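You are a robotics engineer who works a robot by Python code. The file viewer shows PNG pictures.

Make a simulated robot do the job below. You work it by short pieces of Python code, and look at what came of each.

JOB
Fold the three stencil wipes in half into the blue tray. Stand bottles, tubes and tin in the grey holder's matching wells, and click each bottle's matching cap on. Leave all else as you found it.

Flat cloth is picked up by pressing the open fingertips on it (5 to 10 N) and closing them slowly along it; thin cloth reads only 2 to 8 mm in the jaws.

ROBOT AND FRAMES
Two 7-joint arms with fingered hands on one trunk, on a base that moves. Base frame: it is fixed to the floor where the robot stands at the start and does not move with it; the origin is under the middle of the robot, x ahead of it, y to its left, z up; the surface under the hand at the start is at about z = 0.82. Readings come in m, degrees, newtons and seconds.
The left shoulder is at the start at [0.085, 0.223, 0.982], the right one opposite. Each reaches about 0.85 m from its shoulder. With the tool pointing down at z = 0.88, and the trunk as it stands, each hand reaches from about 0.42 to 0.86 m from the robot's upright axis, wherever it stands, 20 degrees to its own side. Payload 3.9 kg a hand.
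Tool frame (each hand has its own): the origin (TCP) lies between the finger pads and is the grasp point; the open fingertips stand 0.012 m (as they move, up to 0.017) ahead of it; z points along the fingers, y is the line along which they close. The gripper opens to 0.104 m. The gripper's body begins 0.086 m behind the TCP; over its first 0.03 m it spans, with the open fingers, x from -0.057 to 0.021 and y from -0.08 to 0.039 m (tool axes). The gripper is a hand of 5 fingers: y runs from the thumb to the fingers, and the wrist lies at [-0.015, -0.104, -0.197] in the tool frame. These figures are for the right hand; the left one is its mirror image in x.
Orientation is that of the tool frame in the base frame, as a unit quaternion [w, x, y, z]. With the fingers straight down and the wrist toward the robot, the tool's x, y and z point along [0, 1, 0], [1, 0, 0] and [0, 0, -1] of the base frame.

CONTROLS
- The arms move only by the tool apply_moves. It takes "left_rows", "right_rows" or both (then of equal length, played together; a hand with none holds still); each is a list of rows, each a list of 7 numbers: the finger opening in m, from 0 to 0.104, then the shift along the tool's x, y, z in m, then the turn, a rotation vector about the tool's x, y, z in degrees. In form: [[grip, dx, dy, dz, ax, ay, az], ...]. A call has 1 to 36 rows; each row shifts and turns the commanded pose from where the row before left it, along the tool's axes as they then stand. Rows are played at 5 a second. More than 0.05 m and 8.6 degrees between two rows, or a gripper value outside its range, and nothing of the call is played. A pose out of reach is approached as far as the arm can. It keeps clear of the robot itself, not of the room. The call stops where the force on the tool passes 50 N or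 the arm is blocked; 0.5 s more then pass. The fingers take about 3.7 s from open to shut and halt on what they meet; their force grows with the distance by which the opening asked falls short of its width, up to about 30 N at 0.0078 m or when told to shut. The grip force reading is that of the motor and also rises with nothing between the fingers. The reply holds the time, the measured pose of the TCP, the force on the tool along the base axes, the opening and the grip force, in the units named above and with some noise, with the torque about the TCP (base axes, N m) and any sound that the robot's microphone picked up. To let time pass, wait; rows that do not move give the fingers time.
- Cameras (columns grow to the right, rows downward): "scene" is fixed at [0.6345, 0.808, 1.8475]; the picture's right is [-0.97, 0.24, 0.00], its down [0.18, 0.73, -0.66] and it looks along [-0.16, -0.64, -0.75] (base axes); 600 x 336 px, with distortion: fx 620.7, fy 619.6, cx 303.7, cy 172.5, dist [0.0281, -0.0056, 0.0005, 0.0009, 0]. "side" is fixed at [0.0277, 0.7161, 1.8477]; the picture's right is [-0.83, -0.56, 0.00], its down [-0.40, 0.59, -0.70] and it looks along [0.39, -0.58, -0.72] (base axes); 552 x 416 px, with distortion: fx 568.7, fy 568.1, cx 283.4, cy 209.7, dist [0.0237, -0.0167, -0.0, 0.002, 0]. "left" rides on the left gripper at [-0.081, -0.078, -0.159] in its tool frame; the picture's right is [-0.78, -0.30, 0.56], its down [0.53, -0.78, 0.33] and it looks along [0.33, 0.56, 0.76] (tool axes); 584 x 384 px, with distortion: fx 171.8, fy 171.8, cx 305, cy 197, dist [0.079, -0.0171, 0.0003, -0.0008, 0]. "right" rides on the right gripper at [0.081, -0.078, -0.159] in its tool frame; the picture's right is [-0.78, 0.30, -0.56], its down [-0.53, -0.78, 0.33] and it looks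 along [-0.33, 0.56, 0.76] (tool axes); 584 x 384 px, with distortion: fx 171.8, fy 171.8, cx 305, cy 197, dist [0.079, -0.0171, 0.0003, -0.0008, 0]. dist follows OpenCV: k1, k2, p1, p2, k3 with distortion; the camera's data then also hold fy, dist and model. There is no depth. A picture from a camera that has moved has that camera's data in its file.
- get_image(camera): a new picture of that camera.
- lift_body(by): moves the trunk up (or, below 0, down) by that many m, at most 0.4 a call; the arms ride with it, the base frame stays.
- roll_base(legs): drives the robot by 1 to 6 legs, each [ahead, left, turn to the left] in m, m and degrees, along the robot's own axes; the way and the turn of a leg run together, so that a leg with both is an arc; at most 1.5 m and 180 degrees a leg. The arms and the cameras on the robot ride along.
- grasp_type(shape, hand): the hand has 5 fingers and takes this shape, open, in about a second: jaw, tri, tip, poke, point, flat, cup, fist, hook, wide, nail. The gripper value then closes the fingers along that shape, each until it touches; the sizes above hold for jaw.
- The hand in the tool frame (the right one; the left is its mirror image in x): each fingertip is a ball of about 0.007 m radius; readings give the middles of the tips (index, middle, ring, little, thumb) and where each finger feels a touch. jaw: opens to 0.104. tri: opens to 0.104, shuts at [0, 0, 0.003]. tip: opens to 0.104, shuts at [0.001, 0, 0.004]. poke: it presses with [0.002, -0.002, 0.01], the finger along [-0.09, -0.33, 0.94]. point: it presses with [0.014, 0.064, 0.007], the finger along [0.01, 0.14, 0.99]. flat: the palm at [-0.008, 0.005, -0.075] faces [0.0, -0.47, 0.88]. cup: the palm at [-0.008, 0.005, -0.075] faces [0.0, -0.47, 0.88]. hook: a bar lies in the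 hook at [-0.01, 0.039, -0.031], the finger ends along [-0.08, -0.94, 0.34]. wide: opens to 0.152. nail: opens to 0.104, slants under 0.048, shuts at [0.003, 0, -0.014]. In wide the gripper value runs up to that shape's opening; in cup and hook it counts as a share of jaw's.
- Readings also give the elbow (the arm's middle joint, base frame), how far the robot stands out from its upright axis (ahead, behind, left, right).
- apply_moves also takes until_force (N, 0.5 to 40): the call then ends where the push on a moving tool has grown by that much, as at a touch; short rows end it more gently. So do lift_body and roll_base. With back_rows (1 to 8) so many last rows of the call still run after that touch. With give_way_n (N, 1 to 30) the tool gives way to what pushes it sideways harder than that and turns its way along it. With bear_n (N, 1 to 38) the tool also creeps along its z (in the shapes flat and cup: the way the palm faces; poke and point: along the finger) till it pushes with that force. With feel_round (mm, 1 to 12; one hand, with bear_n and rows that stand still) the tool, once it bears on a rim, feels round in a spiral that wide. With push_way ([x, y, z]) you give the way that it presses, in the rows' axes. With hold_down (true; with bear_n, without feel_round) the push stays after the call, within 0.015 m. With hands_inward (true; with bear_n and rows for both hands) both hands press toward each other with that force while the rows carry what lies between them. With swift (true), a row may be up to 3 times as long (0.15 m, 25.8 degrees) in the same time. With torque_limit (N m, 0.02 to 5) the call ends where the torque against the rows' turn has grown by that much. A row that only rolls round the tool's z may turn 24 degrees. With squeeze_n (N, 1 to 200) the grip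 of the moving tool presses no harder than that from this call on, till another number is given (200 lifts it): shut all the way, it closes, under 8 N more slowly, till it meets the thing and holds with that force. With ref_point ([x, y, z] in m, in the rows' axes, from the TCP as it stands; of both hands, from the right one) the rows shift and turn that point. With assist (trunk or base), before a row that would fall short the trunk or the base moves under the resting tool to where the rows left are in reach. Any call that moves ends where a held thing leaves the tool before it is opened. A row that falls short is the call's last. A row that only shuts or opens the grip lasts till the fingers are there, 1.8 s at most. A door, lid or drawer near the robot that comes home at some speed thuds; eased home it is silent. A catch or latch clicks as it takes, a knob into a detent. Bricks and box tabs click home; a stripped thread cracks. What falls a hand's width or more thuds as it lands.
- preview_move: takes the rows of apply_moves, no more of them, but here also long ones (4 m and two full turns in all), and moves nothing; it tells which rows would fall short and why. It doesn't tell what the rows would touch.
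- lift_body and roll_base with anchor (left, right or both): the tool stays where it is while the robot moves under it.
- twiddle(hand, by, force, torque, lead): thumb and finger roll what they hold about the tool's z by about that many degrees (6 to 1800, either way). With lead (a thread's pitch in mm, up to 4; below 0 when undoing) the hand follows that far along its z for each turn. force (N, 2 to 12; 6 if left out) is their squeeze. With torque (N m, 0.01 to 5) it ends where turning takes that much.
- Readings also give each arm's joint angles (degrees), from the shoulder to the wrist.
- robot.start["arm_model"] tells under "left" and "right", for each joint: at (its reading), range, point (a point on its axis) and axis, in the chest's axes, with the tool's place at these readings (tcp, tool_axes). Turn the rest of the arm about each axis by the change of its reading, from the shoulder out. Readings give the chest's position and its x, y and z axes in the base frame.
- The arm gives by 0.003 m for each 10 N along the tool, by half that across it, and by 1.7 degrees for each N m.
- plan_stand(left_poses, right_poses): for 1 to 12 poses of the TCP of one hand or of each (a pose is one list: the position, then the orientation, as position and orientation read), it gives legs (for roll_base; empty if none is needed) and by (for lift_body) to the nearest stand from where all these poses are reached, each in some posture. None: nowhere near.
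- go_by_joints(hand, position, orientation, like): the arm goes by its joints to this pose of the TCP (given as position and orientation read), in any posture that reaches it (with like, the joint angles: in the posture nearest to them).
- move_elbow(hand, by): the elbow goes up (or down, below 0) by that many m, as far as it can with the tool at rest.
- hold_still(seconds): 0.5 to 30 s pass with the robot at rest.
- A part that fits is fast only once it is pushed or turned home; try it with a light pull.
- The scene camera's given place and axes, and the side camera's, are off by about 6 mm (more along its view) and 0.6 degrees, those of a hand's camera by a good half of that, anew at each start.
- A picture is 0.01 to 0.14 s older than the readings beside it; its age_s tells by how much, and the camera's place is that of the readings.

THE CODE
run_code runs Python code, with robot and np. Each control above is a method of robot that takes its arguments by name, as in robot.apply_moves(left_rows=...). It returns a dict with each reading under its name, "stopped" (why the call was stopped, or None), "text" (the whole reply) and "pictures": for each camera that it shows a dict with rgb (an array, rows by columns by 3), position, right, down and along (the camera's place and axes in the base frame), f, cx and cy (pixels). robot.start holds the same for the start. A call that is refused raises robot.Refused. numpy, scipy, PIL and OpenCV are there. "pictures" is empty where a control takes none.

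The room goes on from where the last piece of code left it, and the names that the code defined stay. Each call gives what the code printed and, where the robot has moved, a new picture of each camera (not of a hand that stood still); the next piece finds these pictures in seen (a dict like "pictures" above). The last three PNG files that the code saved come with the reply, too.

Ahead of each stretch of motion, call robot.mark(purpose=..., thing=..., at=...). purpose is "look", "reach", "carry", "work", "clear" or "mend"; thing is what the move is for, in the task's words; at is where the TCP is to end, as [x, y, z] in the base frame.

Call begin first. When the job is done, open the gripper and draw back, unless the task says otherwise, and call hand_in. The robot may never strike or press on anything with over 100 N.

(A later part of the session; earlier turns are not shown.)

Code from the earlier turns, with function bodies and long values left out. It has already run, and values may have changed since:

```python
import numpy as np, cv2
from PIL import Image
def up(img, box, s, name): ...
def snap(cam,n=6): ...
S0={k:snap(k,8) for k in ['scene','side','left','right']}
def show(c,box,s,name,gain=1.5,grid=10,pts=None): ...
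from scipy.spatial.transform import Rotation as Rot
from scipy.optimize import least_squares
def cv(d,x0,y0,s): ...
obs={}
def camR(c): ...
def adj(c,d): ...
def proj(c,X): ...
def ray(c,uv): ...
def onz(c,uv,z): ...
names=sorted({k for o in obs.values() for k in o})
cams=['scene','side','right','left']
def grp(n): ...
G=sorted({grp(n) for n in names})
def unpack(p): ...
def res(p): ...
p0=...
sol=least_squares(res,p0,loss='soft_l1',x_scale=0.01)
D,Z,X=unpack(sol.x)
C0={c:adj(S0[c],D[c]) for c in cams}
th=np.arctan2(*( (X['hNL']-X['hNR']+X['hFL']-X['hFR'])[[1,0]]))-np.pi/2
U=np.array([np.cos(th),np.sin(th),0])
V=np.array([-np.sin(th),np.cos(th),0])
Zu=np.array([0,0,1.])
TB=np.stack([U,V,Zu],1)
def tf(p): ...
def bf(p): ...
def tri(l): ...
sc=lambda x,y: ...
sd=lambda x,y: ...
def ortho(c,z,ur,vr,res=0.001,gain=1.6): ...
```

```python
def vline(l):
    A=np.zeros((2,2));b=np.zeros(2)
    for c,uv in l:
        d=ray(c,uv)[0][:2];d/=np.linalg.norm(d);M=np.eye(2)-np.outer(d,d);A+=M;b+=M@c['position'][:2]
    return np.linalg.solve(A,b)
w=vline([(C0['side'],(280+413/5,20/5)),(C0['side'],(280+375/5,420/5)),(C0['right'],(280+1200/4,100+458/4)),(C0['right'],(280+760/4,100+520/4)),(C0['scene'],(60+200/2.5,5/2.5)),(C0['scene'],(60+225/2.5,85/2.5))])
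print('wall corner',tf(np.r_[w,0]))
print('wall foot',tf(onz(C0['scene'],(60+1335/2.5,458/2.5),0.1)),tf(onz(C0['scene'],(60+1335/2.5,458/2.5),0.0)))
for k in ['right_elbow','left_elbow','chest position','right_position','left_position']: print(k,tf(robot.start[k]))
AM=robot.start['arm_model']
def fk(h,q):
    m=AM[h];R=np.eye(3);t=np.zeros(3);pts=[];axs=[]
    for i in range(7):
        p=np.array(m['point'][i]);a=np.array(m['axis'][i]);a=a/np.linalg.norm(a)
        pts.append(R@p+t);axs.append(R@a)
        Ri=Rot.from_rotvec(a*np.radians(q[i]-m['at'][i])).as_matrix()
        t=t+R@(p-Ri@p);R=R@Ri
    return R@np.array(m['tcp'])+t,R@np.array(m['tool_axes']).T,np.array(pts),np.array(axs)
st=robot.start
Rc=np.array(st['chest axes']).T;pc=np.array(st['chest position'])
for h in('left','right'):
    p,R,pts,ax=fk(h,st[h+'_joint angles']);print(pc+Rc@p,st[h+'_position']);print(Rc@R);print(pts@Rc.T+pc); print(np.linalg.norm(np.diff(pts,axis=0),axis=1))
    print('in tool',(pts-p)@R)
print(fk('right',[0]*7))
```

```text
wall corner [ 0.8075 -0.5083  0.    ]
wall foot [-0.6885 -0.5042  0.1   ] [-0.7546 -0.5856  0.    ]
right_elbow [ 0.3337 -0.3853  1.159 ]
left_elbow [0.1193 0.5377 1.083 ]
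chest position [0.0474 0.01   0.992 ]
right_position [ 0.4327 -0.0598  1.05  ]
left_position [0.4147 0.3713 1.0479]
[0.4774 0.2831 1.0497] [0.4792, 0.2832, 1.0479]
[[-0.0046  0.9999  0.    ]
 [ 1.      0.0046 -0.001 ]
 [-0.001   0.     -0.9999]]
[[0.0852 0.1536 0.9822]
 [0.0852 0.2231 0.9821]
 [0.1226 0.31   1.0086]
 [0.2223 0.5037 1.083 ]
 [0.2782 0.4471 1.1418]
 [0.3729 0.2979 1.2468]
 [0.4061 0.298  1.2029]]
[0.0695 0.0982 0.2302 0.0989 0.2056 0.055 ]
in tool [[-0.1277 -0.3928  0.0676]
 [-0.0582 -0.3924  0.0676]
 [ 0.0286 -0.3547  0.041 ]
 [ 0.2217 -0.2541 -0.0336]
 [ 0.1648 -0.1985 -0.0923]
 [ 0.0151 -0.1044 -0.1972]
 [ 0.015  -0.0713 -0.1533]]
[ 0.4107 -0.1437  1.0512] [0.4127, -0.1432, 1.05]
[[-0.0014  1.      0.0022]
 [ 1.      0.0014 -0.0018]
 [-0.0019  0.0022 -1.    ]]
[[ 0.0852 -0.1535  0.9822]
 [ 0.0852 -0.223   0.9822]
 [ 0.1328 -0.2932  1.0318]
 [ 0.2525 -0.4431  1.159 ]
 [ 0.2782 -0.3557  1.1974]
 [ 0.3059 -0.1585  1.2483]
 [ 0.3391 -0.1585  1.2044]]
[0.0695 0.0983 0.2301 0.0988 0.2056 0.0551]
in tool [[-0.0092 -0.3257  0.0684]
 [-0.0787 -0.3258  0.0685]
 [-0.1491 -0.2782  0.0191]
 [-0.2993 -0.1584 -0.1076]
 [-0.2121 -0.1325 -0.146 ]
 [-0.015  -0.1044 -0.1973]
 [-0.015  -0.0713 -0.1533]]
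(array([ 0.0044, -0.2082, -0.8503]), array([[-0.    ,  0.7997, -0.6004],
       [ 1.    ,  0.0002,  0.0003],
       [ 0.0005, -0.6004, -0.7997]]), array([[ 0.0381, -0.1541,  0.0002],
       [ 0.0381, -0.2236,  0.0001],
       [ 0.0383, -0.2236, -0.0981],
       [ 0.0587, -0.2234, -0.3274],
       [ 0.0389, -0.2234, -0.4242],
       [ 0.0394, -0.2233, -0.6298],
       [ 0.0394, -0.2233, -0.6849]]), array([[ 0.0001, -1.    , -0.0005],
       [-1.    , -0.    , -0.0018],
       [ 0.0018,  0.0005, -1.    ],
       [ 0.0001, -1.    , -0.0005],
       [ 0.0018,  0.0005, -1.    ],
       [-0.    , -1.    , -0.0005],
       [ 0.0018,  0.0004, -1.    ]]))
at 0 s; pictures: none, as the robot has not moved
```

```python
def Rz(d): return Rot.from_euler('z',d,degrees=True).as_matrix()
def Ry(d): return Rot.from_euler('y',d,degrees=True).as_matrix()
def Rx(d): return Rot.from_euler('x',d,degrees=True).as_matrix()
R0=np.array([[0,1,0],[1,0,0],[0,0,-1.]])
def ori(yaw=0,pitch=0,roll=0):
    # table axes; yaw + = to the left; pitch + = fingers point ahead; roll + = wrist leans right
    return TB@Rz(yaw)@Rx(roll)@Ry(-pitch)@R0
def quat(R):
    q=Rot.from_matrix(R).as_quat();return [float(q[3]),float(q[0]),float(q[1]),float(q[2])]
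def q2R(q): return Rot.from_quat([q[1],q[2],q[3],q[0]]).as_matrix()
def chest_at(u,v,head,lift,pitch=15.4,cx=0.0484):
    Rb=TB@Rz(head);return bf([u,v,0])+Rb@np.array([cx,0,0.992+lift]),Rb@Ry(pitch)
def ik(h,p,R,ch,sw=0,q0=None):
    # sw: elbow swivel, 0 = down, + = outward
    pc,Rc=ch;pl=Rc.T@(p-pc);Rl=Rc.T@R;sg=1 if h=='left' else -1
    rg=np.array(AM[h]['range']);dn=Rc.T@np.array([0,0,-1.])
    def f(q):
        P_,R_,pts,_=fk(h,q);a=pts[5]-pts[1];a/=np.linalg.norm(a)
        e=pts[3]-pts[1];e-=a*(e@a);d=dn-a*(dn@a);d/=np.linalg.norm(d);o=np.cross(d,a)*(-sg)
        ang=np.arctan2(e@o,e@d)
        return np.r_[(P_-pl)*100,Rot.from_matrix(R_.T@Rl).as_rotvec()*20,(ang-np.radians(sw))*2]
    best=None
    for q in ([q0] if q0 is not None else [])+[[40,20,-20,90,30,-60,0],[100,50,-70,100,90,-90,50],[20,10,0,90,0,-70,0]]:
        s=least_squares(f,np.clip(q,rg[:,0]+.1,rg[:,1]-.1),bounds=(rg[:,0],rg[:,1]),x_scale=30,max_nfev=60)
        if best is None or s.cost<best.cost: best=s
        if best.cost<1e-5: break
    P_,R_,pts,_=fk(h,best.x)
    return best.x,np.linalg.norm(P_-pl),pts@Rc.T+pc
def chk(h,t,R,ch,sws=(10,40,70)):
    for sw in sws:
        q,e,pts=ik(h,bf(t),R,ch,sw)
        print(h[0],t,'sw',sw,'err %.3f'%e,np.round(q).astype(int),'elbow',np.round(tf(pts[3]),2),'in chest',np.round(ch[1].T@(pts[3]-ch[0]),2),'wr',np.round(ch[1].T@(pts[5]-ch[0]),2))
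ch=chest_at(-0.10,0.03,11.26,0.22)
chk('right',[0.33,0.157,0.83],ori(12),ch);chk('left',[0.33,0.337,0.83],ori(-12),ch)
print()
ch=chest_at(-0.08,-0.10,-10,0.22)
chk('right',[0.33,-0.42,0.83],ori(0),ch,(0,20));chk('left',[0.33,-0.24,0.83],ori(-20),ch)
chk('right',[0.66,-0.40,0.95],ori(0,15),ch,(0,20));chk('left',[0.66,-0.22,0.95],ori(-20,15),ch)
chk('right',[0.33,-0.13,0.83],ori(12),ch);chk('left',[0.33,0.05,0.83],ori(-12),ch)
pose=lambda t,R: list(map(float,bf(t)))+quat(R)
print(robot.plan_stand(left_poses=[pose([0.33,0.337,0.83],ori(-12))],right_poses=[pose([0.33,0.157,0.83],ori(12))]))
print(robot.plan_stand(left_poses=[pose([0.33,-0.24,0.83],ori(-20)),pose([0.66,-0.22,0.95],ori(-20,15))],right_poses=[pose([0.33,-0.42,0.83],ori(0)),pose([0.66,-0.40,0.95],ori(0,15))]))
```

```text
r [0.33, 0.157, 0.83] sw 10 err 0.000 [ 30  -3 -49 109 -18 -96  44] elbow [ 0.11 -0.12  0.89] in chest [ 0.21 -0.19 -0.28] wr [ 0.33  0.02 -0.1 ]
r [0.33, 0.157, 0.83] sw 40 err 0.000 [ 50   9 -69 109   1 -99  69] elbow [ 0.22 -0.17  0.94] in chest [ 0.29 -0.26 -0.2 ] wr [ 0.33  0.02 -0.1 ]
r [0.33, 0.157, 0.83] sw 70 err 0.000 [ 74  13 -92 109  21 -95  94] elbow [ 0.31 -0.17  1.03] in chest [ 0.35 -0.28 -0.09] wr [ 0.33  0.02 -0.1 ]
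l [0.33, 0.337, 0.83] sw 10 err 0.000 [ 19   9   4 119  23 -88 -18] elbow [-0.03  0.32  0.88] in chest [ 0.16  0.27 -0.3 ] wr [ 0.38  0.27 -0.09]
l [0.33, 0.337, 0.83] sw 40 err 0.000 [ 22  34 -14 119  34 -75   5] elbow [-0.05  0.45  0.93] in chest [ 0.16  0.4  -0.25] wr [ 0.38  0.27 -0.09]
l [0.33, 0.337, 0.83] sw 70 err 0.000 [ 38  55 -43 119  38 -59  29] elbow [-0.02  0.54  1.03] in chest [ 0.17  0.48 -0.15] wr [ 0.38  0.27 -0.09]

r [0.33, -0.42, 0.83] sw 0 err 0.000 [ 15   0  11 125  12 -89 -17] elbow [-0.02 -0.34  0.87] in chest [ 0.14 -0.23 -0.31] wr [ 0.35 -0.28 -0.1 ]
r [0.33, -0.42, 0.83] sw 20 err 0.000 [ 13  17   1 125  20 -84   0] elbow [-0.04 -0.43  0.89] in chest [ 0.13 -0.32 -0.3 ] wr [ 0.35 -0.28 -0.1 ]
l [0.33, -0.24, 0.83] sw 10 err 0.000 [ 29  -3 -52 110 -15 -93  39] elbow [0.13 0.06 0.89] in chest [ 0.21  0.19 -0.28] wr [ 0.32 -0.03 -0.1 ]
l [0.33, -0.24, 0.83] sw 40 err 0.000 [ 50   8 -71 110   3 -96  64] elbow [0.24 0.1  0.94] in chest [ 0.29  0.25 -0.2 ] wr [ 0.32 -0.03 -0.1 ]
l [0.33, -0.24, 0.83] sw 70 err 0.000 [ 74  11 -94 110  20 -91  89] elbow [0.32 0.1  1.03] in chest [ 0.35  0.27 -0.09] wr [ 0.32 -0.03 -0.1 ]
r [0.66, -0.4, 0.95] sw 0 err 0.000 [ 66  -1  -1  64   7 -63  -9] elbow [ 0.23 -0.37  1.01] in chest [ 0.34 -0.22 -0.12] wr [ 0.59 -0.21  0.06]
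r [0.66, -0.4, 0.95] sw 20 err 0.000 [ 67   9 -18  64  18 -60   4] elbow [ 0.22 -0.42  1.02] in chest [ 0.35 -0.27 -0.11] wr [ 0.59 -0.21  0.06]
l [0.66, -0.22, 0.95] sw 10 err 0.000 [ 65  -9 -20  65  -2 -64  15] elbow [0.29 0.   1.01] in chest [ 0.34  0.17 -0.12] wr [0.56 0.05 0.05]
l [0.66, -0.22, 0.95] sw 40 err 0.000 [ 73   4 -46  65  15 -62  33] elbow [0.32 0.06 1.04] in chest [ 0.36  0.23 -0.08] wr [0.56 0.05 0.05]
l [0.66, -0.22, 0.95] sw 70 err 0.000 [ 87  12 -74  65  30 -55  51] elbow [0.36 0.1  1.1 ] in chest [ 0.36  0.27 -0.01] wr [0.56 0.05 0.05]
r [0.33, -0.13, 0.83] sw 10 err 0.000 [ 25   2 -48 118  -8 -90  26] elbow [ 0.03 -0.34  0.88] in chest [ 0.19 -0.22 -0.29] wr [ 0.31 -0.01 -0.11]
r [0.33, -0.13, 0.83] sw 40 err 0.000 [ 46  15 -68 118   6 -90  52] elbow [ 0.12 -0.43  0.93] in chest [ 0.28 -0.29 -0.22] wr [ 0.31 -0.01 -0.11]
r [0.33, -0.13, 0.83] sw 70 err 0.000 [ 72  19 -93 118  19 -84  78] elbow [ 0.21 -0.47  1.03] in chest [ 0.34 -0.31 -0.1 ] wr [ 0.31 -0.01 -0.11]
l [0.33, 0.05, 0.83] sw 10 err 0.000 [ -2   8   0 139   6 -84   4] elbow [-0.03  0.16  0.89] in chest [ 0.05  0.27 -0.32] wr [ 0.27  0.24 -0.12]
l [0.33, 0.05, 0.83] sw 40 err 0.000 [  1  34 -15 139  10 -80  33] elbow [0.03 0.29 0.93] in chest [ 0.06  0.4  -0.27] wr [ 0.27  0.24 -0.12]
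l [0.33, 0.05, 0.83] sw 70 err 0.000 [ 20  59 -41 139  12 -75  62] elbow [0.12 0.37 1.02] in chest [ 0.11  0.5  -0.17] wr [ 0.27  0.24 -0.12]
{'stopped': None, 'text': 'legs: []\nby: 0.0', 'legs': [], 'by': 0.0, 'pictures': {}}
{'stopped': None, 'text': 'legs: [[0.0, -0.075, 0.0], [0.0, 0.0, -30.0]]\nby: 0.0', 'legs': [[0.0, -0.075, 0.0], [0.0, 0.0, -30.0]], 'by': 0.0, 'pictures': {}}
at 0 s; pictures: scene, side
```

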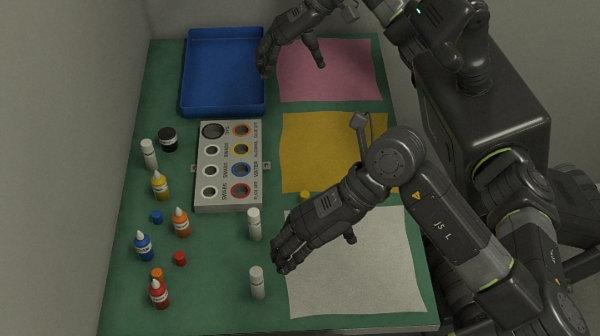

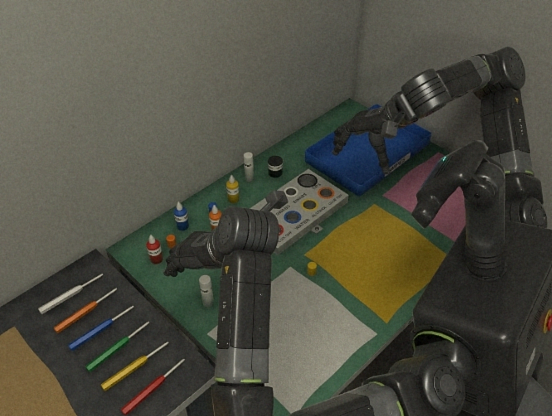

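```python
from scipy.spatial.transform import Slerp
from scipy.interpolate import PchipInterpolator
ST=dict(robot.start); LOG=[]
CMD={h:(np.array(ST[h+'_position']),q2R(ST[h+'_orientation'])) for h in('left','right')}
GR={'left':0.104,'right':0.104}
def meas(h): return np.array(ST[h+'_position']),q2R(ST[h+'_orientation'])
def path(h,wps,n=None,step=0.035,astep=6.5,start=None,g0=None,ease=True):
    # wps: list of (table xyz, R or None, grip or None) -> list of (p,R,g)
    p,R=start if start is not None else CMD[h]
    Ps=[p];Rs=[R];Gs=[GR[h] if g0 is None else g0]
    for w in wps:
        Ps.append(bf(w[0]));Rs.append(w[1] if len(w)>1 and w[1] is not None else Rs[-1]);Gs.append(w[2] if len(w)>2 and w[2] is not None else Gs[-1])
    Ps=np.array(Ps)
    L=[max(np.linalg.norm(Ps[i+1]-Ps[i])/step,np.degrees(Rot.from_matrix(Rs[i].T@Rs[i+1]).magnitude())/astep,1e-3) for i in range(len(Ps)-1)]
    s=np.r_[0,np.cumsum(L)]
    if n is None: n=max(1,int(np.ceil(s[-1]*(1.12 if ease else 1)-1e-6)))
    t=np.arange(1,n+1)/n
    if ease and n>3: t=t-0.35*np.sin(2*np.pi*t)/(2*np.pi)
    t=np.clip(t*s[-1],0,s[-1])
    Pp=PchipInterpolator(s,Ps)(t) if len(s)>2 else Ps[0]+(Ps[1]-Ps[0])*(t/s[-1])[:,None]
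    Rr=Slerp(s,Rot.from_matrix(np.array(Rs)))(t).as_matrix();g=np.interp(t,s,Gs)
    return [(Pp[i],Rr[i],g[i]) for i in range(n)]
def torows(h,pl,start=None):
    p,R=start if start is not None else CMD[h];rows=[]
    for P_,R_,g in pl:
        rows.append([float(g)]+list(map(float,R.T@(P_-p)))+list(map(float,np.degrees(Rot.from_matrix(R.T@R_).as_rotvec()))));p,R=P_,R_
    return rows
def both(wl,wr,n=None,**k):
    if n is None: n=max(len(path('left',wl,**k)),len(path('right',wr,**k)))
    return path('left',wl,n,**k),path('right',wr,n,**k)
def prev(left=None,right=None):
    kw={}
    if left: kw['left_rows']=torows('left',left)
    if right: kw['right_rows']=torows('right',right)
    r=robot.preview_move(**kw);print('PREVIEW',r['text']);return r
pl,pr=both([([0.38,0.337,0.95],ori(-12),0.05),([0.38,0.337,0.83],)],[([0.38,0.157,0.95],ori(12),0.05),([0.38,0.157,0.83],)])
r=prev(pl,pr);print(r.keys())
for d,yl,yr in [(0.22,0,0),(0.20,0,0),(0.18,0,0),(0.16,0,0),(0.18,-20,0),(0.18,-10,10),(0.18,-10,0),(0.14,0,0)]:
    print(d,yl,yr)
    pl,pr=both([([0.50,0.1+d/2,1.0],ori(yl),0.05)],[([0.50,0.1-d/2,1.0],ori(yr),0.05)]);prev(pl,pr)
```

```text
PREVIEW every row is in reach
left fingertips at the last pose, as now bent (base frame): [[0.489, 0.227, 0.828], [0.496, 0.243, 0.827], [0.504, 0.258, 0.831], [0.507, 0.273, 0.85], [0.383, 0.279, 0.829]]
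right fingertips at the last pose, as now bent (base frame): [[0.461, 0.086, 0.828], [0.462, 0.069, 0.827], [0.462, 0.052, 0.831], [0.46, 0.037, 0.85], [0.344, 0.079, 0.829]]
dict_keys(['stopped', 'text', 'every row is in reach', 'left fingertips at the last pose, as now bent (base frame)', 'right fingertips at the last pose, as now bent (base frame)', 'pictures'])
0.22 0 0
PREVIEW every row is in reach
left fingertips at the last pose, as now bent (base frame): [[0.586, 0.091, 0.998], [0.591, 0.107, 0.997], [0.595, 0.123, 1.001], [0.595, 0.139, 1.02], [0.473, 0.119, 0.999]]
right fingertips at the last pose, as now bent (base frame): [[0.546, -0.113, 0.998], [0.543, -0.13, 0.997], [0.54, -0.147, 1.001], [0.535, -0.161, 1.02], [0.43, -0.096, 0.999]]
0.2 0 0
PREVIEW every row is in reach
left fingertips at the last pose, as now bent (base frame): [[0.584, 0.081, 0.998], [0.588, 0.097, 0.997], [0.593, 0.114, 1.001], [0.593, 0.129, 1.02], [0.471, 0.109, 0.999]]
right fingertips at the last pose, as now bent (base frame): [[0.547, -0.104, 0.998], [0.545, -0.121, 0.997], [0.542, -0.137, 1.001], [0.537, -0.152, 1.02], [0.432, -0.087, 0.999]]
0.18 0 0
PREVIEW every row is in reach
left fingertips at the last pose, as now bent (base frame): [[0.582, 0.071, 0.998], [0.587, 0.087, 0.997], [0.591, 0.104, 1.001], [0.591, 0.119, 1.02], [0.469, 0.1, 0.999]]
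right fingertips at the last pose, as now bent (base frame): [[0.549, -0.094, 0.998], [0.547, -0.111, 0.997], [0.544, -0.127, 1.001], [0.539, -0.142, 1.02], [0.434, -0.077, 0.999]]
0.16 0 0
PREVIEW every row is in reach
left fingertips at the last pose, as now bent (base frame): [[0.58, 0.061, 0.998], [0.585, 0.077, 0.997], [0.589, 0.094, 1.001], [0.589, 0.109, 1.02], [0.467, 0.09, 0.999]]
right fingertips at the last pose, as now bent (base frame): [[0.551, -0.084, 0.998], [0.549, -0.101, 0.997], [0.546, -0.118, 1.001], [0.541, -0.132, 1.02], [0.435, -0.067, 0.999]]
0.18 -20 0
PREVIEW every row is in reach
left fingertips at the last pose, as now bent (base frame): [[0.573, 0.053, 0.998], [0.583, 0.067, 0.997], [0.592, 0.081, 1.001], [0.598, 0.095, 1.02], [0.476, 0.119, 0.999]]
right fingertips at the last pose, as now bent (base frame): [[0.549, -0.094, 0.998], [0.547, -0.111, 0.997], [0.544, -0.127, 1.001], [0.539, -0.142, 1.02], [0.434, -0.077, 0.999]]
0.18 -10 10
PREVIEW every row is in reach
left fingertips at the last pose, as now bent (base frame): [[0.578, 0.062, 0.998], [0.585, 0.077, 0.997], [0.593, 0.092, 1.001], [0.595, 0.108, 1.02], [0.471, 0.109, 0.999]]
right fingertips at the last pose, as now bent (base frame): [[0.549, -0.084, 0.998], [0.55, -0.101, 0.997], [0.55, -0.118, 1.001], [0.547, -0.133, 1.02], [0.432, -0.087, 0.999]]
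0.18 -10 0
PREVIEW every row is in reach
left fingertips at the last pose, as now bent (base frame): [[0.578, 0.062, 0.998], [0.585, 0.077, 0.997], [0.593, 0.092, 1.001], [0.595, 0.108, 1.02], [0.471, 0.109, 0.999]]
right fingertips at the last pose, as now bent (base frame): [[0.549, -0.094, 0.998], [0.547, -0.111, 0.997], [0.544, -0.127, 1.001], [0.539, -0.142, 1.02], [0.434, -0.077, 0.999]]
0.14 0 0
PREVIEW every row is in reach
left fingertips at the last pose, as now bent (base frame): [[0.578, 0.051, 0.998], [0.583, 0.068, 0.997], [0.587, 0.084, 1.001], [0.587, 0.1, 1.02], [0.465, 0.08, 0.999]]
right fingertips at the last pose, as now bent (base frame): [[0.553, -0.074, 0.998], [0.551, -0.091, 0.997], [0.548, -0.108, 1.001], [0.543, -0.122, 1.02], [0.438, -0.057, 0.999]]
at 0 s; pictures: scene, side
```

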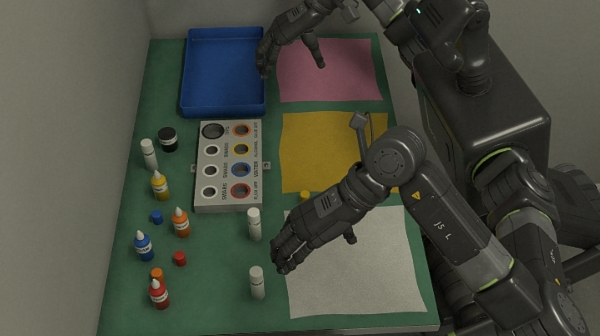

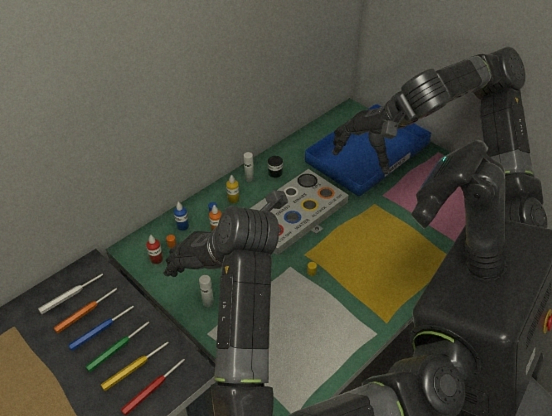

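```python
def upd(r,reset=True,quiet=False):
    for k,v in r.items():
        if k not in('pictures',): ST[k]=v
    LOG.append(r['text'])
    if reset:
        for h in('left','right'): CMD[h]=meas(h)
    if not quiet: rep(r)
    return r
def ypr(R):
    M=TB.T@R@R0.T;y,x,p=Rot.from_matrix(M).as_euler('ZXY',degrees=True);return np.round([y,-p,x],1)
def rep(r,hs=('left','right')):
    print('t',r.get('time_s'),'stopped:',r.get('stopped'))
    for h in hs:
        p,R=meas(h)
        print(' ',h[0],tf(p),'ypr',ypr(R),'w',ST[h+'_gripper_width'],'gf',ST[h+'_gripper_force'],'F',np.round(tf(ST[h+'_wrist_force']),1),'elb',np.round(tf(ST[h+'_elbow']),3),'q',np.round(ST[h+'_joint angles']).astype(int))
    known=('time_s','left_','right_','trunk travel','robot x','stands out','chest ')
    for l in r['text'].split('\n'):
        if not l.startswith(known) or 'touch' in l or 'mean' in l: print('   >',l)
def body():
    x,y,hd=ST['robot x, y, heading'];print('base',tf([x,y,0])[:2],'head',hd-np.degrees(th),'chest',tf(ST['chest position']),'pitch',np.degrees(np.arcsin(-ST['chest axes'][0][2])),ST['trunk travel left (down, up)'],ST['stands out'])
def mark(p,t,at): robot.mark(purpose=p,thing=t,at=[float(x) for x in bf(at)])
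mark('reach','white stencil wipe',[0.33,0.337,0.83])
r=upd(robot.roll_base(legs=[[-0.10,0.06,0]]));body()
r=upd(robot.lift_body(by=0.20,anchor='both'));body()
print(r['text'])
```

```text
t 1.9 stopped: None
  l [0.3063 0.4088 1.0473] ypr [11.4 -0.2 -0.1] w 0.1036 gf 0.0 F [ 0.4 -0.2 -0.1] elb [0.012 0.575 1.083] q [140  62 -81 109  92 -98  47]
  r [ 0.3237 -0.0224  1.0497] ypr [11.3 -0.1 -0.1] w 0.1036 gf 0.1 F [-0.5 -0.3 -0.5] elb [ 0.224 -0.348  1.159] q [152  46 -85 120 101 -97  75]
base [-0.1105  0.039 ] head 11.162662363813247 chest [-0.0618  0.0482  0.9919] pitch 15.438269186860094 [-0.117, 0.275] [0.56, 0.44, 0.57, 0.51]
t 5.4 stopped: None
  l [0.3055 0.4084 1.047 ] ypr [11.4 -0.2 -0.1] w 0.1036 gf 0.0 F [-0.3 -0.2  0.3] elb [-0.049  0.574  1.239] q [ 108   66 -101  116   68  -68   56]
  r [ 0.3228 -0.0223  1.0495] ypr [11.3 -0.1 -0.1] w 0.1036 gf 0.1 F [-0.5 -0.3 -0.4] elb [ 0.206 -0.356  1.3  ] q [ 118   47 -109  130   66  -75   88]
base [-0.1105  0.039 ] head 11.162662363813247 chest [-0.1316  0.0347  1.1999] pitch 1.3580371273441594 [-0.317, 0.075] [0.56, 0.36, 0.58, 0.52]
time_s: 5.4
left_position: [0.3794, 0.3409, 1.047]
left_orientation: [-0.001, 0.706, 0.708, -0.002]
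left_wrist_force: [-0.3, -0.1, 0.3]
left_moment: [0.03, -0.02, 0.01]
left_gripper_width: 0.1036
left_gripper_force: 0.0
left_shape: jaw
left_fingertips: [[-0.0055, 0.0583, 0.0029], [0.0115, 0.0593, 0.0037], [0.0279, 0.0596, 0.0008], [0.0427, 0.0568, -0.0191], [0.0003, -0.0593, 0.002]]
left_joint angles: [108.0, 66.0, -101.2, 116.1, 68.2, -67.7, 55.5]
left_elbow: [0.064, 0.573, 1.239]
right_position: [0.3122, -0.0849, 1.0495]
right_orientation: [0.0, 0.707, 0.707, -0.001]
right_wrist_force: [-0.6, -0.2, -0.4]
right_moment: [0.03, -0.12, 0.0]
right_gripper_width: 0.1036
right_gripper_force: 0.1
right_shape: jaw
right_fingertips: [[0.0058, 0.0578, 0.0027], [-0.0113, 0.0595, 0.0039], [-0.0284, 0.0591, 0.0], [-0.0427, 0.0563, -0.0196], [0.0003, -0.0587, 0.0016]]
right_joint angles: [117.6, 46.6, -109.0, 130.4, 66.4, -75.0, 88.0]
right_elbow: [0.133, -0.389, 1.3]
trunk travel left (down, up): [-0.317, 0.075]
robot x, y, heading: [-0.1008, 0.0598, -0.1]
stands out: [0.56, 0.36, 0.58, 0.52]
chest position: [-0.1223, 0.0597, 1.1999]
chest axes: [[0.9997, -0.0017, -0.0237], [0.0017, 1.0, -0.0006], [0.0237, 0.0005, 0.9997]]
at 5 s; pictures: scene, right, left, side
```

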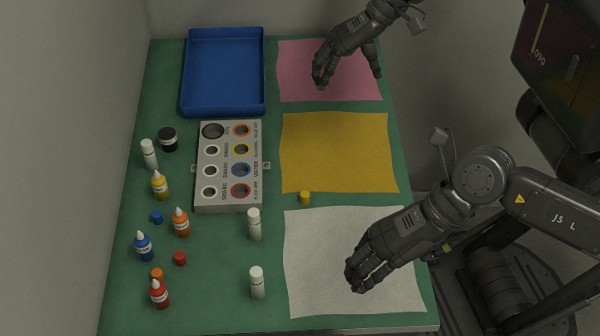

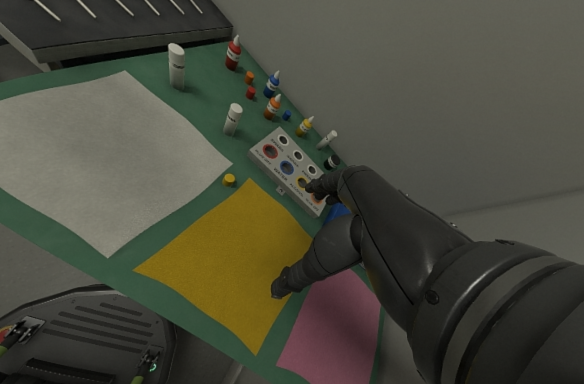

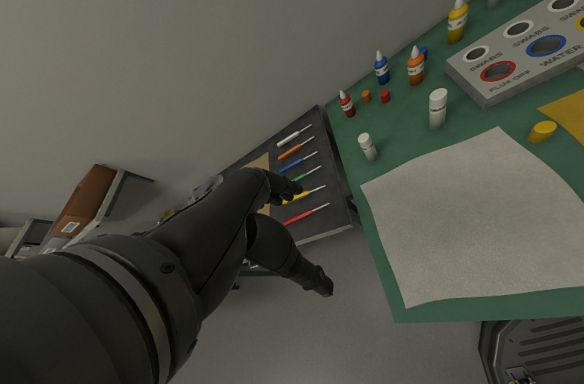

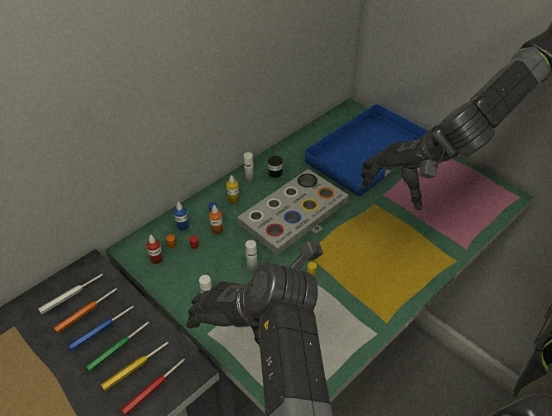

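```python
S1={k:snap(k,6) for k in cams}
C1={c:adj(S1[c],D[c]) for c in cams}
a=ortho(C1['scene'],0.821,(0.16,0.72),(-0.52,0.42),0.0007)
b=ortho(C1['side'],0.821,(0.16,0.72),(-0.52,0.42),0.0007)
c_=ortho(C1['right'],0.821,(0.16,0.72),(-0.52,0.42),0.0007,gain=2.2)
Image.fromarray(a).save('a.png');Image.fromarray(b).save('b.png');Image.fromarray(c_).save('c.png')
```

```text
at 5 s; pictures: a.png, b.png, c.png
```

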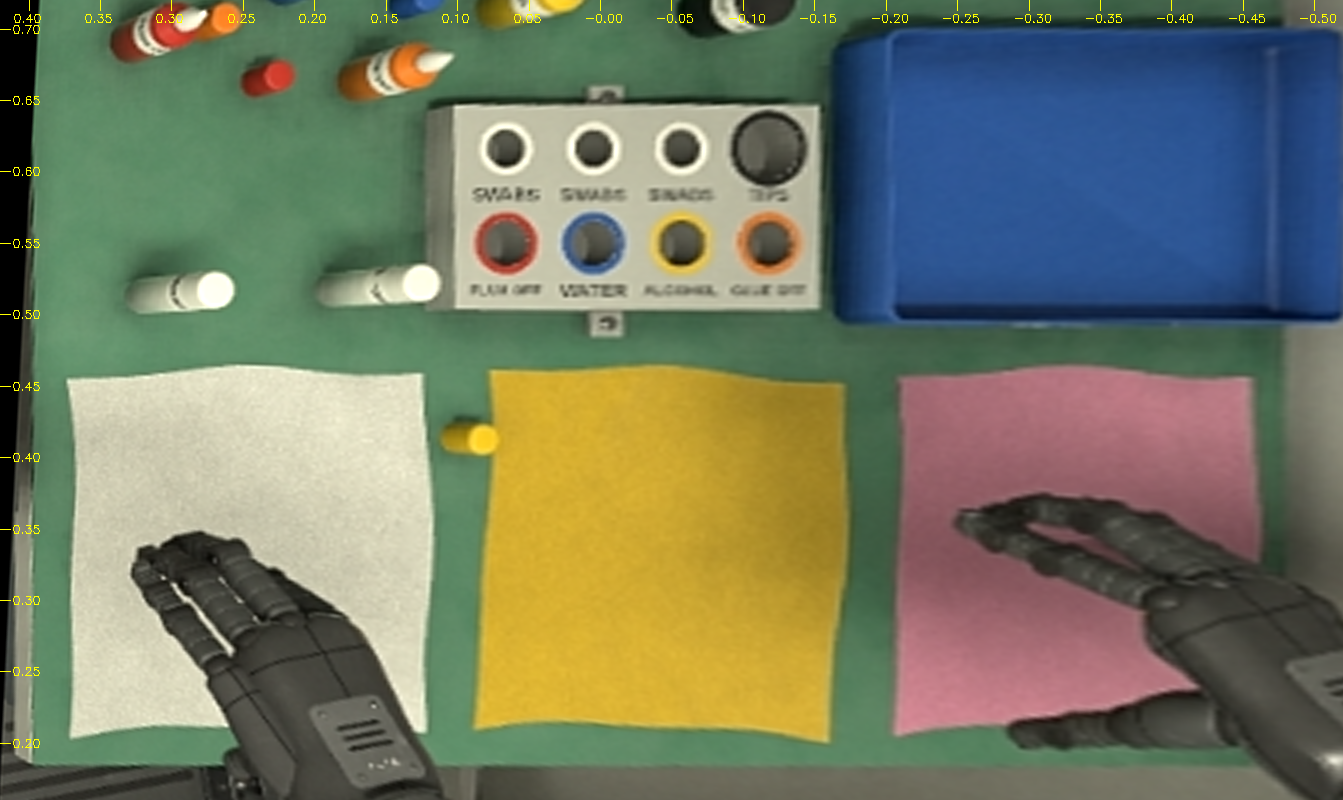

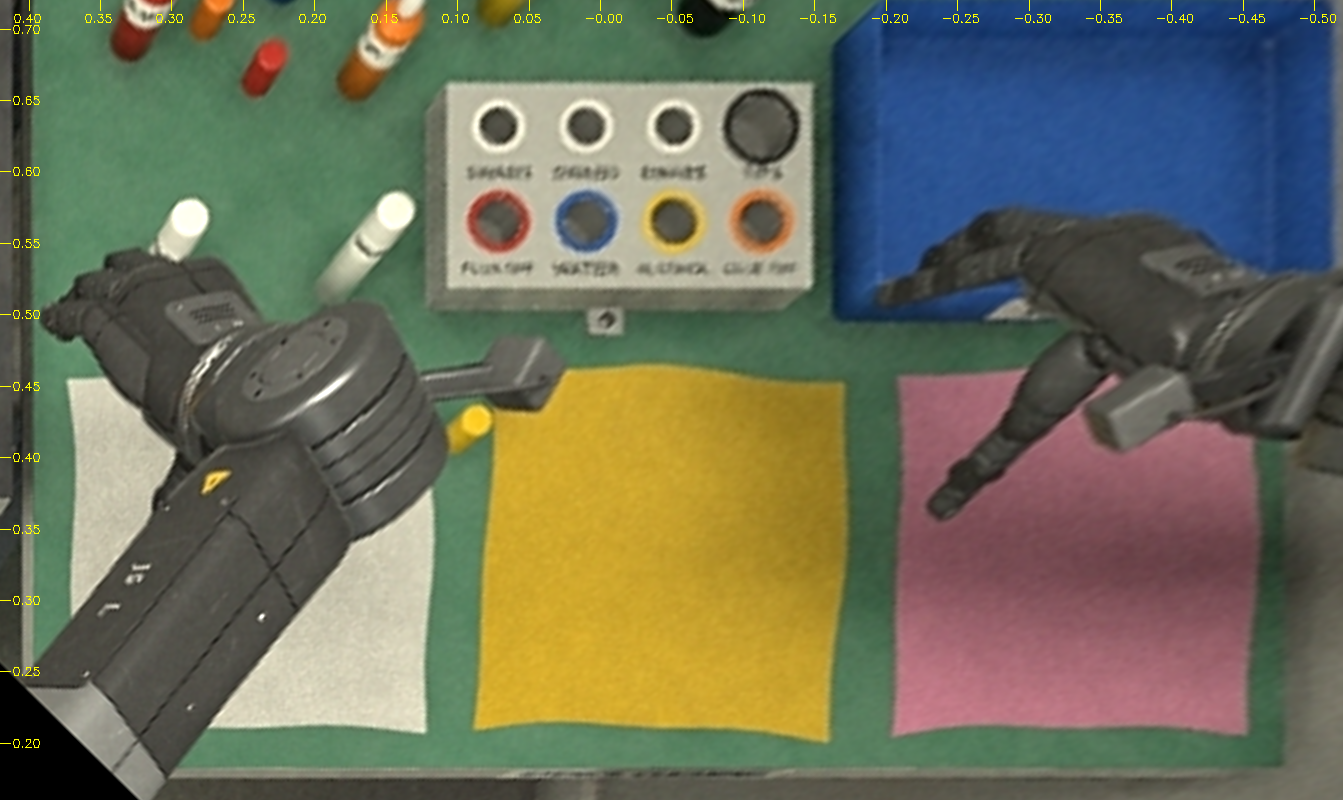

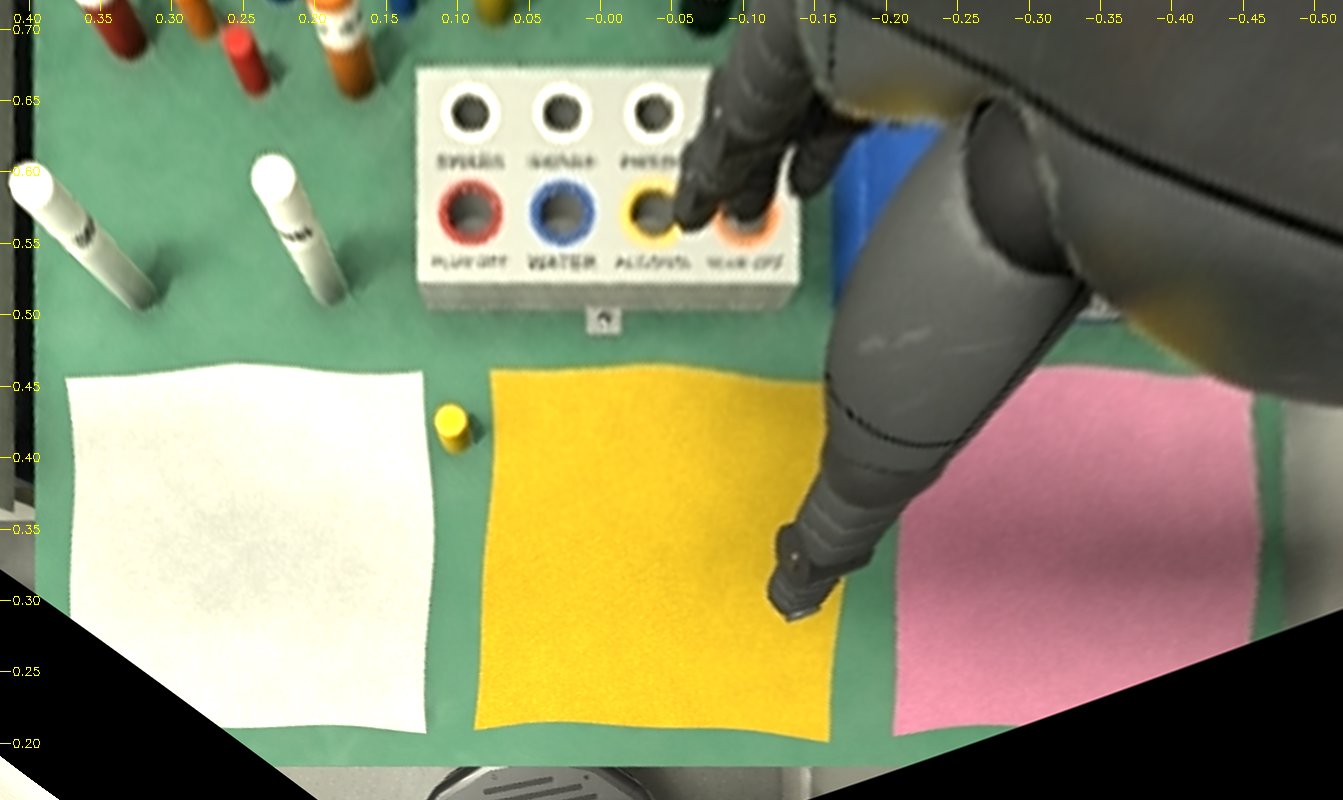

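```python
def mv(left=None,right=None,quiet=False,**kw):
    a={}
    if left: a['left_rows']=torows('left',left)
    if right: a['right_rows']=torows('right',right)
    r=robot.apply_moves(**a,**kw)
    upd(r,reset=False,quiet=True)
    for h,pl in(('left',left),('right',right)):
        if not pl: continue
        GR[h]=pl[-1][2];p,R=meas(h)
        if r['stopped'] or 'bear_n' in kw or 'give_way_n' in kw or np.linalg.norm(p-pl[-1][0])>0.006: CMD[h]=(p,R)
        else: CMD[h]=(pl[-1][0],pl[-1][1])
    if not quiet: rep(r,[h for h,pl in(('left',left),('right',right)) if pl])
    return r
def simq(h,pl,q=None,ch=None,W=None):
    # least-motion guess of the joints along a path
    q=np.array(ST[h+'_joint angles'] if q is None else q,float)
    pc,Rc=ch if ch is not None else (np.array(ST['chest position']),np.array(ST['chest axes']).T)
    out=[]
    for P_,R_,g in pl:
        pl_=Rc.T@(P_-pc);Rl=Rc.T@R_
        for it in range(8):
            p,R,pts,ax=fk(h,q)
            J=np.vstack([np.cross(ax,p-pts).T,ax.T])
            e=np.r_[pl_-p,Rot.from_matrix(Rl@R.T).as_rotvec()]
            q=q+np.degrees(J.T@np.linalg.solve(J@J.T+1e-5*np.eye(6),e*(0.4 if it<5 else 1)))
        p,R,pts,ax=fk(h,q);out.append((q.copy(),tf(pc+Rc@pts[3]),np.linalg.norm(p-pl_)))
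    return out
pl,pr=both([([0.330,0.350,0.90],ori(-10),0.045),([0.333,0.342,0.848],)],[([0.335,0.135,0.91],ori(10),0.045),([0.335,0.146,0.848],)],n=14)
prev(pl,pr)
for h,p in(('left',pl),('right',pr)):
    o=simq(h,p);print(h,np.round(o[-1][0]),o[-1][1],min(x[1][1] for x in o))
mark('reach','white stencil wipe',[0.333,0.342,0.835])
r=mv(pl,pr)
```

```text
PREVIEW every row is in reach
left fingertips at the last pose, as now bent (base frame): [[0.445, 0.243, 0.847], [0.452, 0.259, 0.846], [0.459, 0.274, 0.85], [0.462, 0.289, 0.869], [0.338, 0.292, 0.848]]
right fingertips at the last pose, as now bent (base frame): [[0.415, 0.082, 0.846], [0.416, 0.065, 0.845], [0.415, 0.048, 0.849], [0.413, 0.033, 0.868], [0.298, 0.078, 0.847]]
left [  84.   54. -109.  105.   48.  -39.   52.] [0.0159 0.5487 1.1663] 0.5486546969406637
right [  90.   10. -118.  100.   44.  -70.  109.] [ 0.276  -0.1524  1.1853] -0.33909564625561717
t 9.5 stopped: None
  l [0.3333 0.3417 0.8495] ypr [-10.1   0.1  -0.2] w 0.0451 gf 0.1 F [-0.2 -0.   0.5] elb [0.014 0.549 1.165] q [  83   54 -107  105   47  -40   52]
  r [0.3356 0.1461 0.8481] ypr [10.3  0.2  0. ] w 0.0448 gf 0.1 F [-0.7 -0.2 -0.1] elb [ 0.276 -0.154  1.187] q [  90   10 -118  101   43  -70  110]
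   > left joints allow a turn about the tool's z of: [20.0, -150.0]
   > right joints allow a turn about the tool's z of: [110.0, -60.0]
at 10 s; pictures: scene, right, left, side
```

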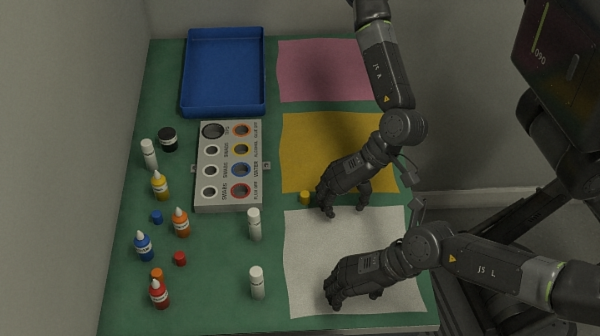

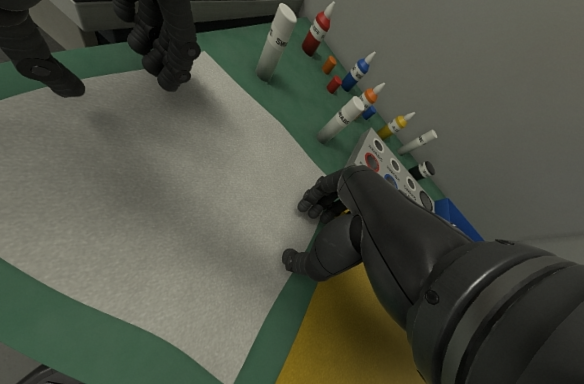

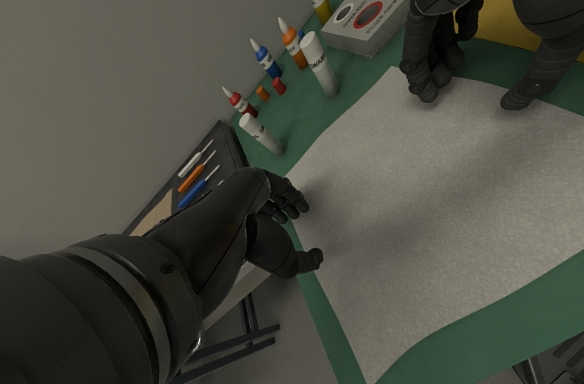

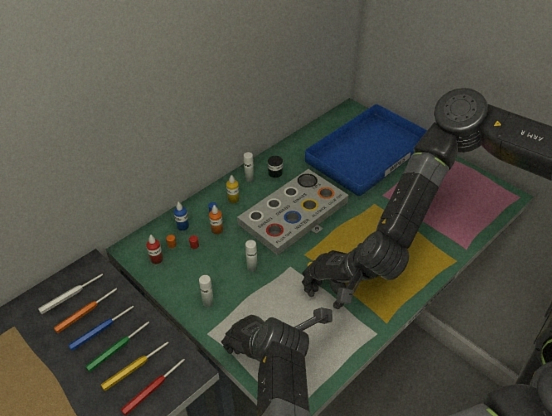

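```python
print(ST['left_fingertips'],ST['right_fingertips'])
def still(h,gs): 
    p,R=CMD[h];return [(p,R,g) for g in gs]
def down(h,dz,n,g=None):
    p,R=CMD[h];return [(p+np.array([0,0,-dz*(i+1)/n]),R,GR[h] if g is None else g) for i in range(n)]
mark('work','white stencil wipe',[0.333,0.342,0.835])
r=mv(still('left',[0.045]*7),still('right',[0.045]*7),bear_n=7)
print(r['text'])
```

```text
[[-0.0056, 0.0294, 0.0051], [0.011, 0.0295, 0.0047], [0.0268, 0.0296, -0.0009], [0.0417, 0.0319, -0.0122], [-0.0001, -0.0297, 0.0023]] [[0.0058, 0.029, 0.004], [-0.0109, 0.03, 0.0042], [-0.0274, 0.0304, 0.0002], [-0.0419, 0.0313, -0.0121], [0.0003, -0.0302, 0.0027]]
t 11.3 stopped: None
  l [0.3336 0.3414 0.8315] ypr [-10.1   0.2  -0.1] w 0.0455 gf 0.1 F [-0.2 -0.1  3.6] elb [0.018 0.546 1.155] q [  80   53 -107  103   45  -38   53]
  r [0.3358 0.1466 0.8327] ypr [10.4  0.2  0.1] w 0.0451 gf 0.0 F [-0.3 -0.2  8.1] elb [ 0.276 -0.152  1.174] q [  88   10 -118   99   42  -70  110]
   > left_mean force: [0.16, -0.1, 0.45]
   > right_mean force: [-0.36, -0.02, 1.79]
   > left joints allow a turn about the tool's z of: [20.0, -150.0]
   > right joints allow a turn about the tool's z of: [120.0, -60.0]
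time_s: 11.3
left_position: [0.3939, 0.2697, 0.8315]
left_orientation: [0.002, 0.826, 0.564, 0.0]
left_wrist_force: [-0.2, -0.1, 3.6]
left_mean force: [0.16, -0.1, 0.45]
left_moment: [0.02, 0.03, 0.0]
left_gripper_width: 0.0455
left_gripper_force: 0.1
left_shape: jaw
left_fingertips: [[-0.0056, 0.0291, 0.0045], [0.0104, 0.0286, 0.0028], [0.0268, 0.0296, -0.0009], [0.0417, 0.0319, -0.0122], [-0.0001, -0.0297, 0.0023]]
left_joint angles: [79.9, 53.2, -107.1, 103.2, 44.7, -38.3, 53.1]
left_elbow: [0.124, 0.532, 1.155]
right_position: [0.358, 0.0782, 0.8327]
right_orientation: [0.001, 0.713, 0.702, 0.002]
right_wrist_force: [-0.3, -0.1, 8.1]
right_mean force: [-0.36, -0.02, 1.79]
right_moment: [-0.01, 0.06, -0.02]
right_gripper_width: 0.0451
right_gripper_force: 0.0
right_shape: jaw
right_fingertips: [[0.0058, 0.029, 0.004], [-0.0109, 0.03, 0.0042], [-0.0274, 0.0304, 0.0002], [-0.0419, 0.0313, -0.0121], [0.0003, -0.0302, 0.0027]]
right_joint angles: [88.1, 9.8, -118.3, 98.8, 41.5, -69.6, 109.9]
right_elbow: [0.241, -0.203, 1.174]
left joints allow a turn about the tool's z of: [20.0, -150.0]
right joints allow a turn about the tool's z of: [120.0, -60.0]
trunk travel left (down, up): [-0.317, 0.075]
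robot x, y, heading: [-0.1008, 0.0598, -0.1]
stands out: [0.56, 0.36, 0.55, 0.32]
chest position: [-0.1232, 0.0604, 1.2023]
chest axes: [[0.9998, -0.0017, -0.022], [0.0017, 1.0, -0.0011], [0.022, 0.0011, 0.9998]]
at 11 s; pictures: scene, right, left, side
```

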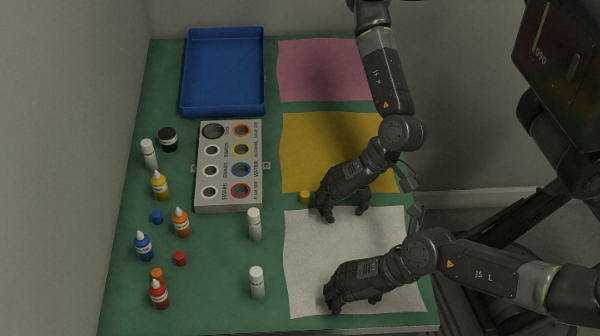

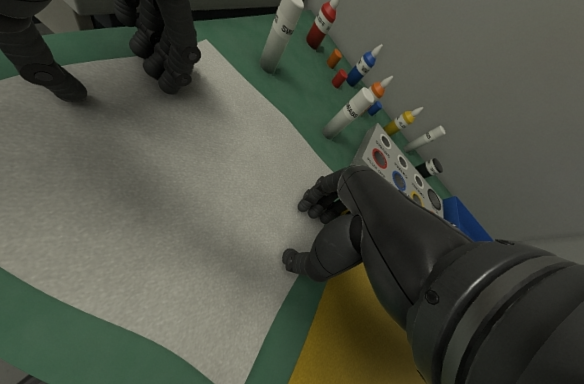

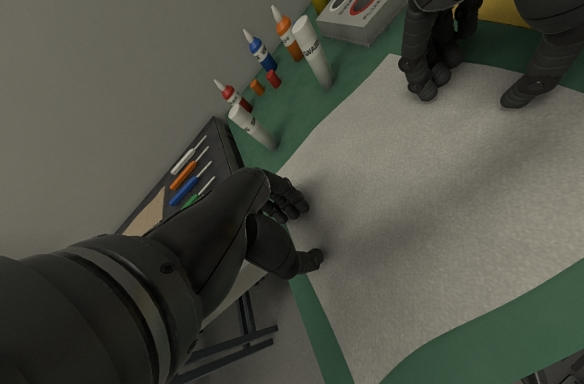

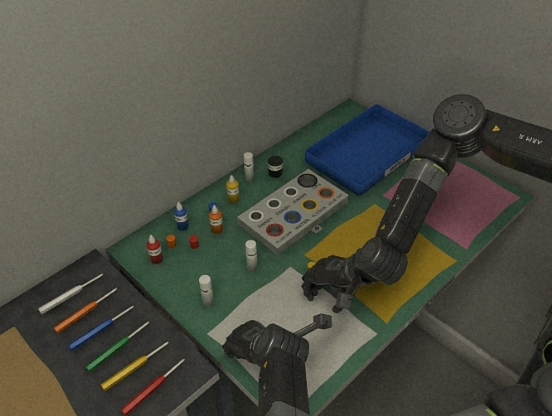

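```python
gs=[0.045,0.045]+list(np.linspace(0.041,0.0,11))+[0,0]
r=mv(still('left',gs),still('right',gs),bear_n=7)
print(ST['left_fingertips'],ST['right_fingertips'])
```

```text
t 12.9 stopped: stopped in row 4 (left hand): the held thing left the tool; the commanded pose is now the measured one
  l [0.3357 0.341  0.832 ] ypr [-10.1   0.5  -0.3] w 0.0359 gf 0.1 F [-0.8 -0.1  2.2] elb [0.017 0.546 1.154] q [  80   53 -107  103   44  -38   53]
  r [0.3366 0.1478 0.8318] ypr [10.4  0.2 -0.1] w 0.0226 gf 10.9 F [-0.2 -0.2  0.4] elb [ 0.276 -0.151  1.174] q [  88   10 -118   99   41  -70  110]
   > left_mean force: [0.47, -0.12, 5.52]
   > right_mean force: [-0.18, 0.05, 6.48]
   > left joints allow a turn about the tool's z of: [20.0, -150.0]
   > right joints allow a turn about the tool's z of: [110.0, -70.0]
   > stopped in row 4 (left hand): the held thing left the tool; the commanded pose is now the measured one
[[-0.0063, 0.027, 0.0039], [0.011, 0.0248, 0.0043], [0.0265, 0.026, 0.0007], [0.0422, 0.0277, -0.0122], [0.0, -0.0258, 0.0025]] [[0.0056, 0.0128, 0.0023], [-0.0107, 0.0184, 0.0033], [-0.0269, 0.0153, 0.0], [-0.0424, 0.0176, -0.0113], [0.0009, -0.0088, 0.0005]]
at 13 s; pictures: scene, right, left, side
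```

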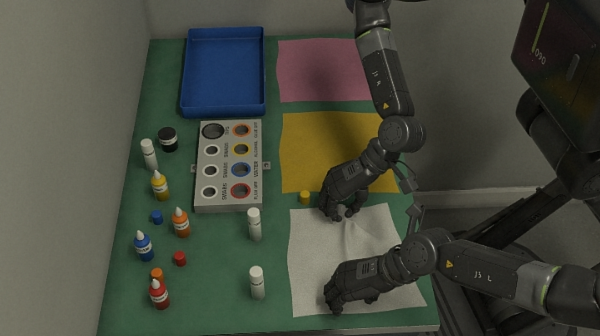

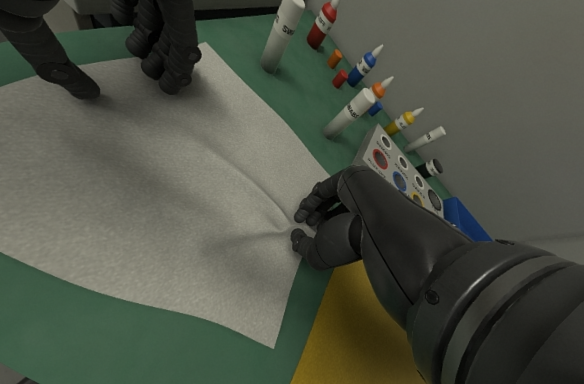

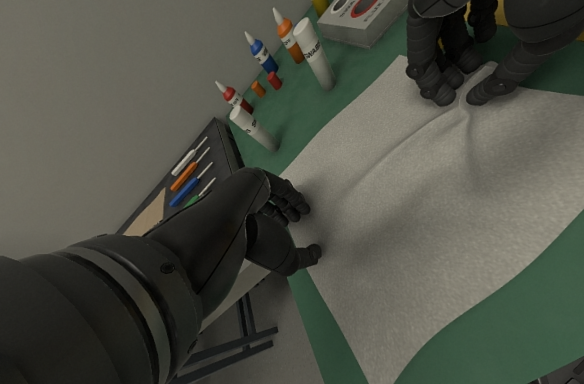

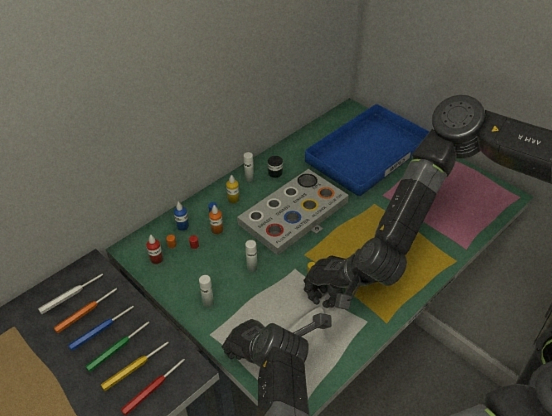

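```python
def snaps(cs=cams,n=3):
    return {k:adj(snap(k,n),D[k]) for k in cs}
S=snaps()
show(S['left'],(340,0,584,200),5,'a.png',gain=2.2)
show(S['right'],(0,0,380,300),3.5,'b.png',gain=2.2)
Image.fromarray(ortho(S['scene'],0.821,(0.16,0.52),(0.05,0.42),0.0004)).save('c.png')
```

```text
at 14 s; pictures: a.png, b.png, c.png
```

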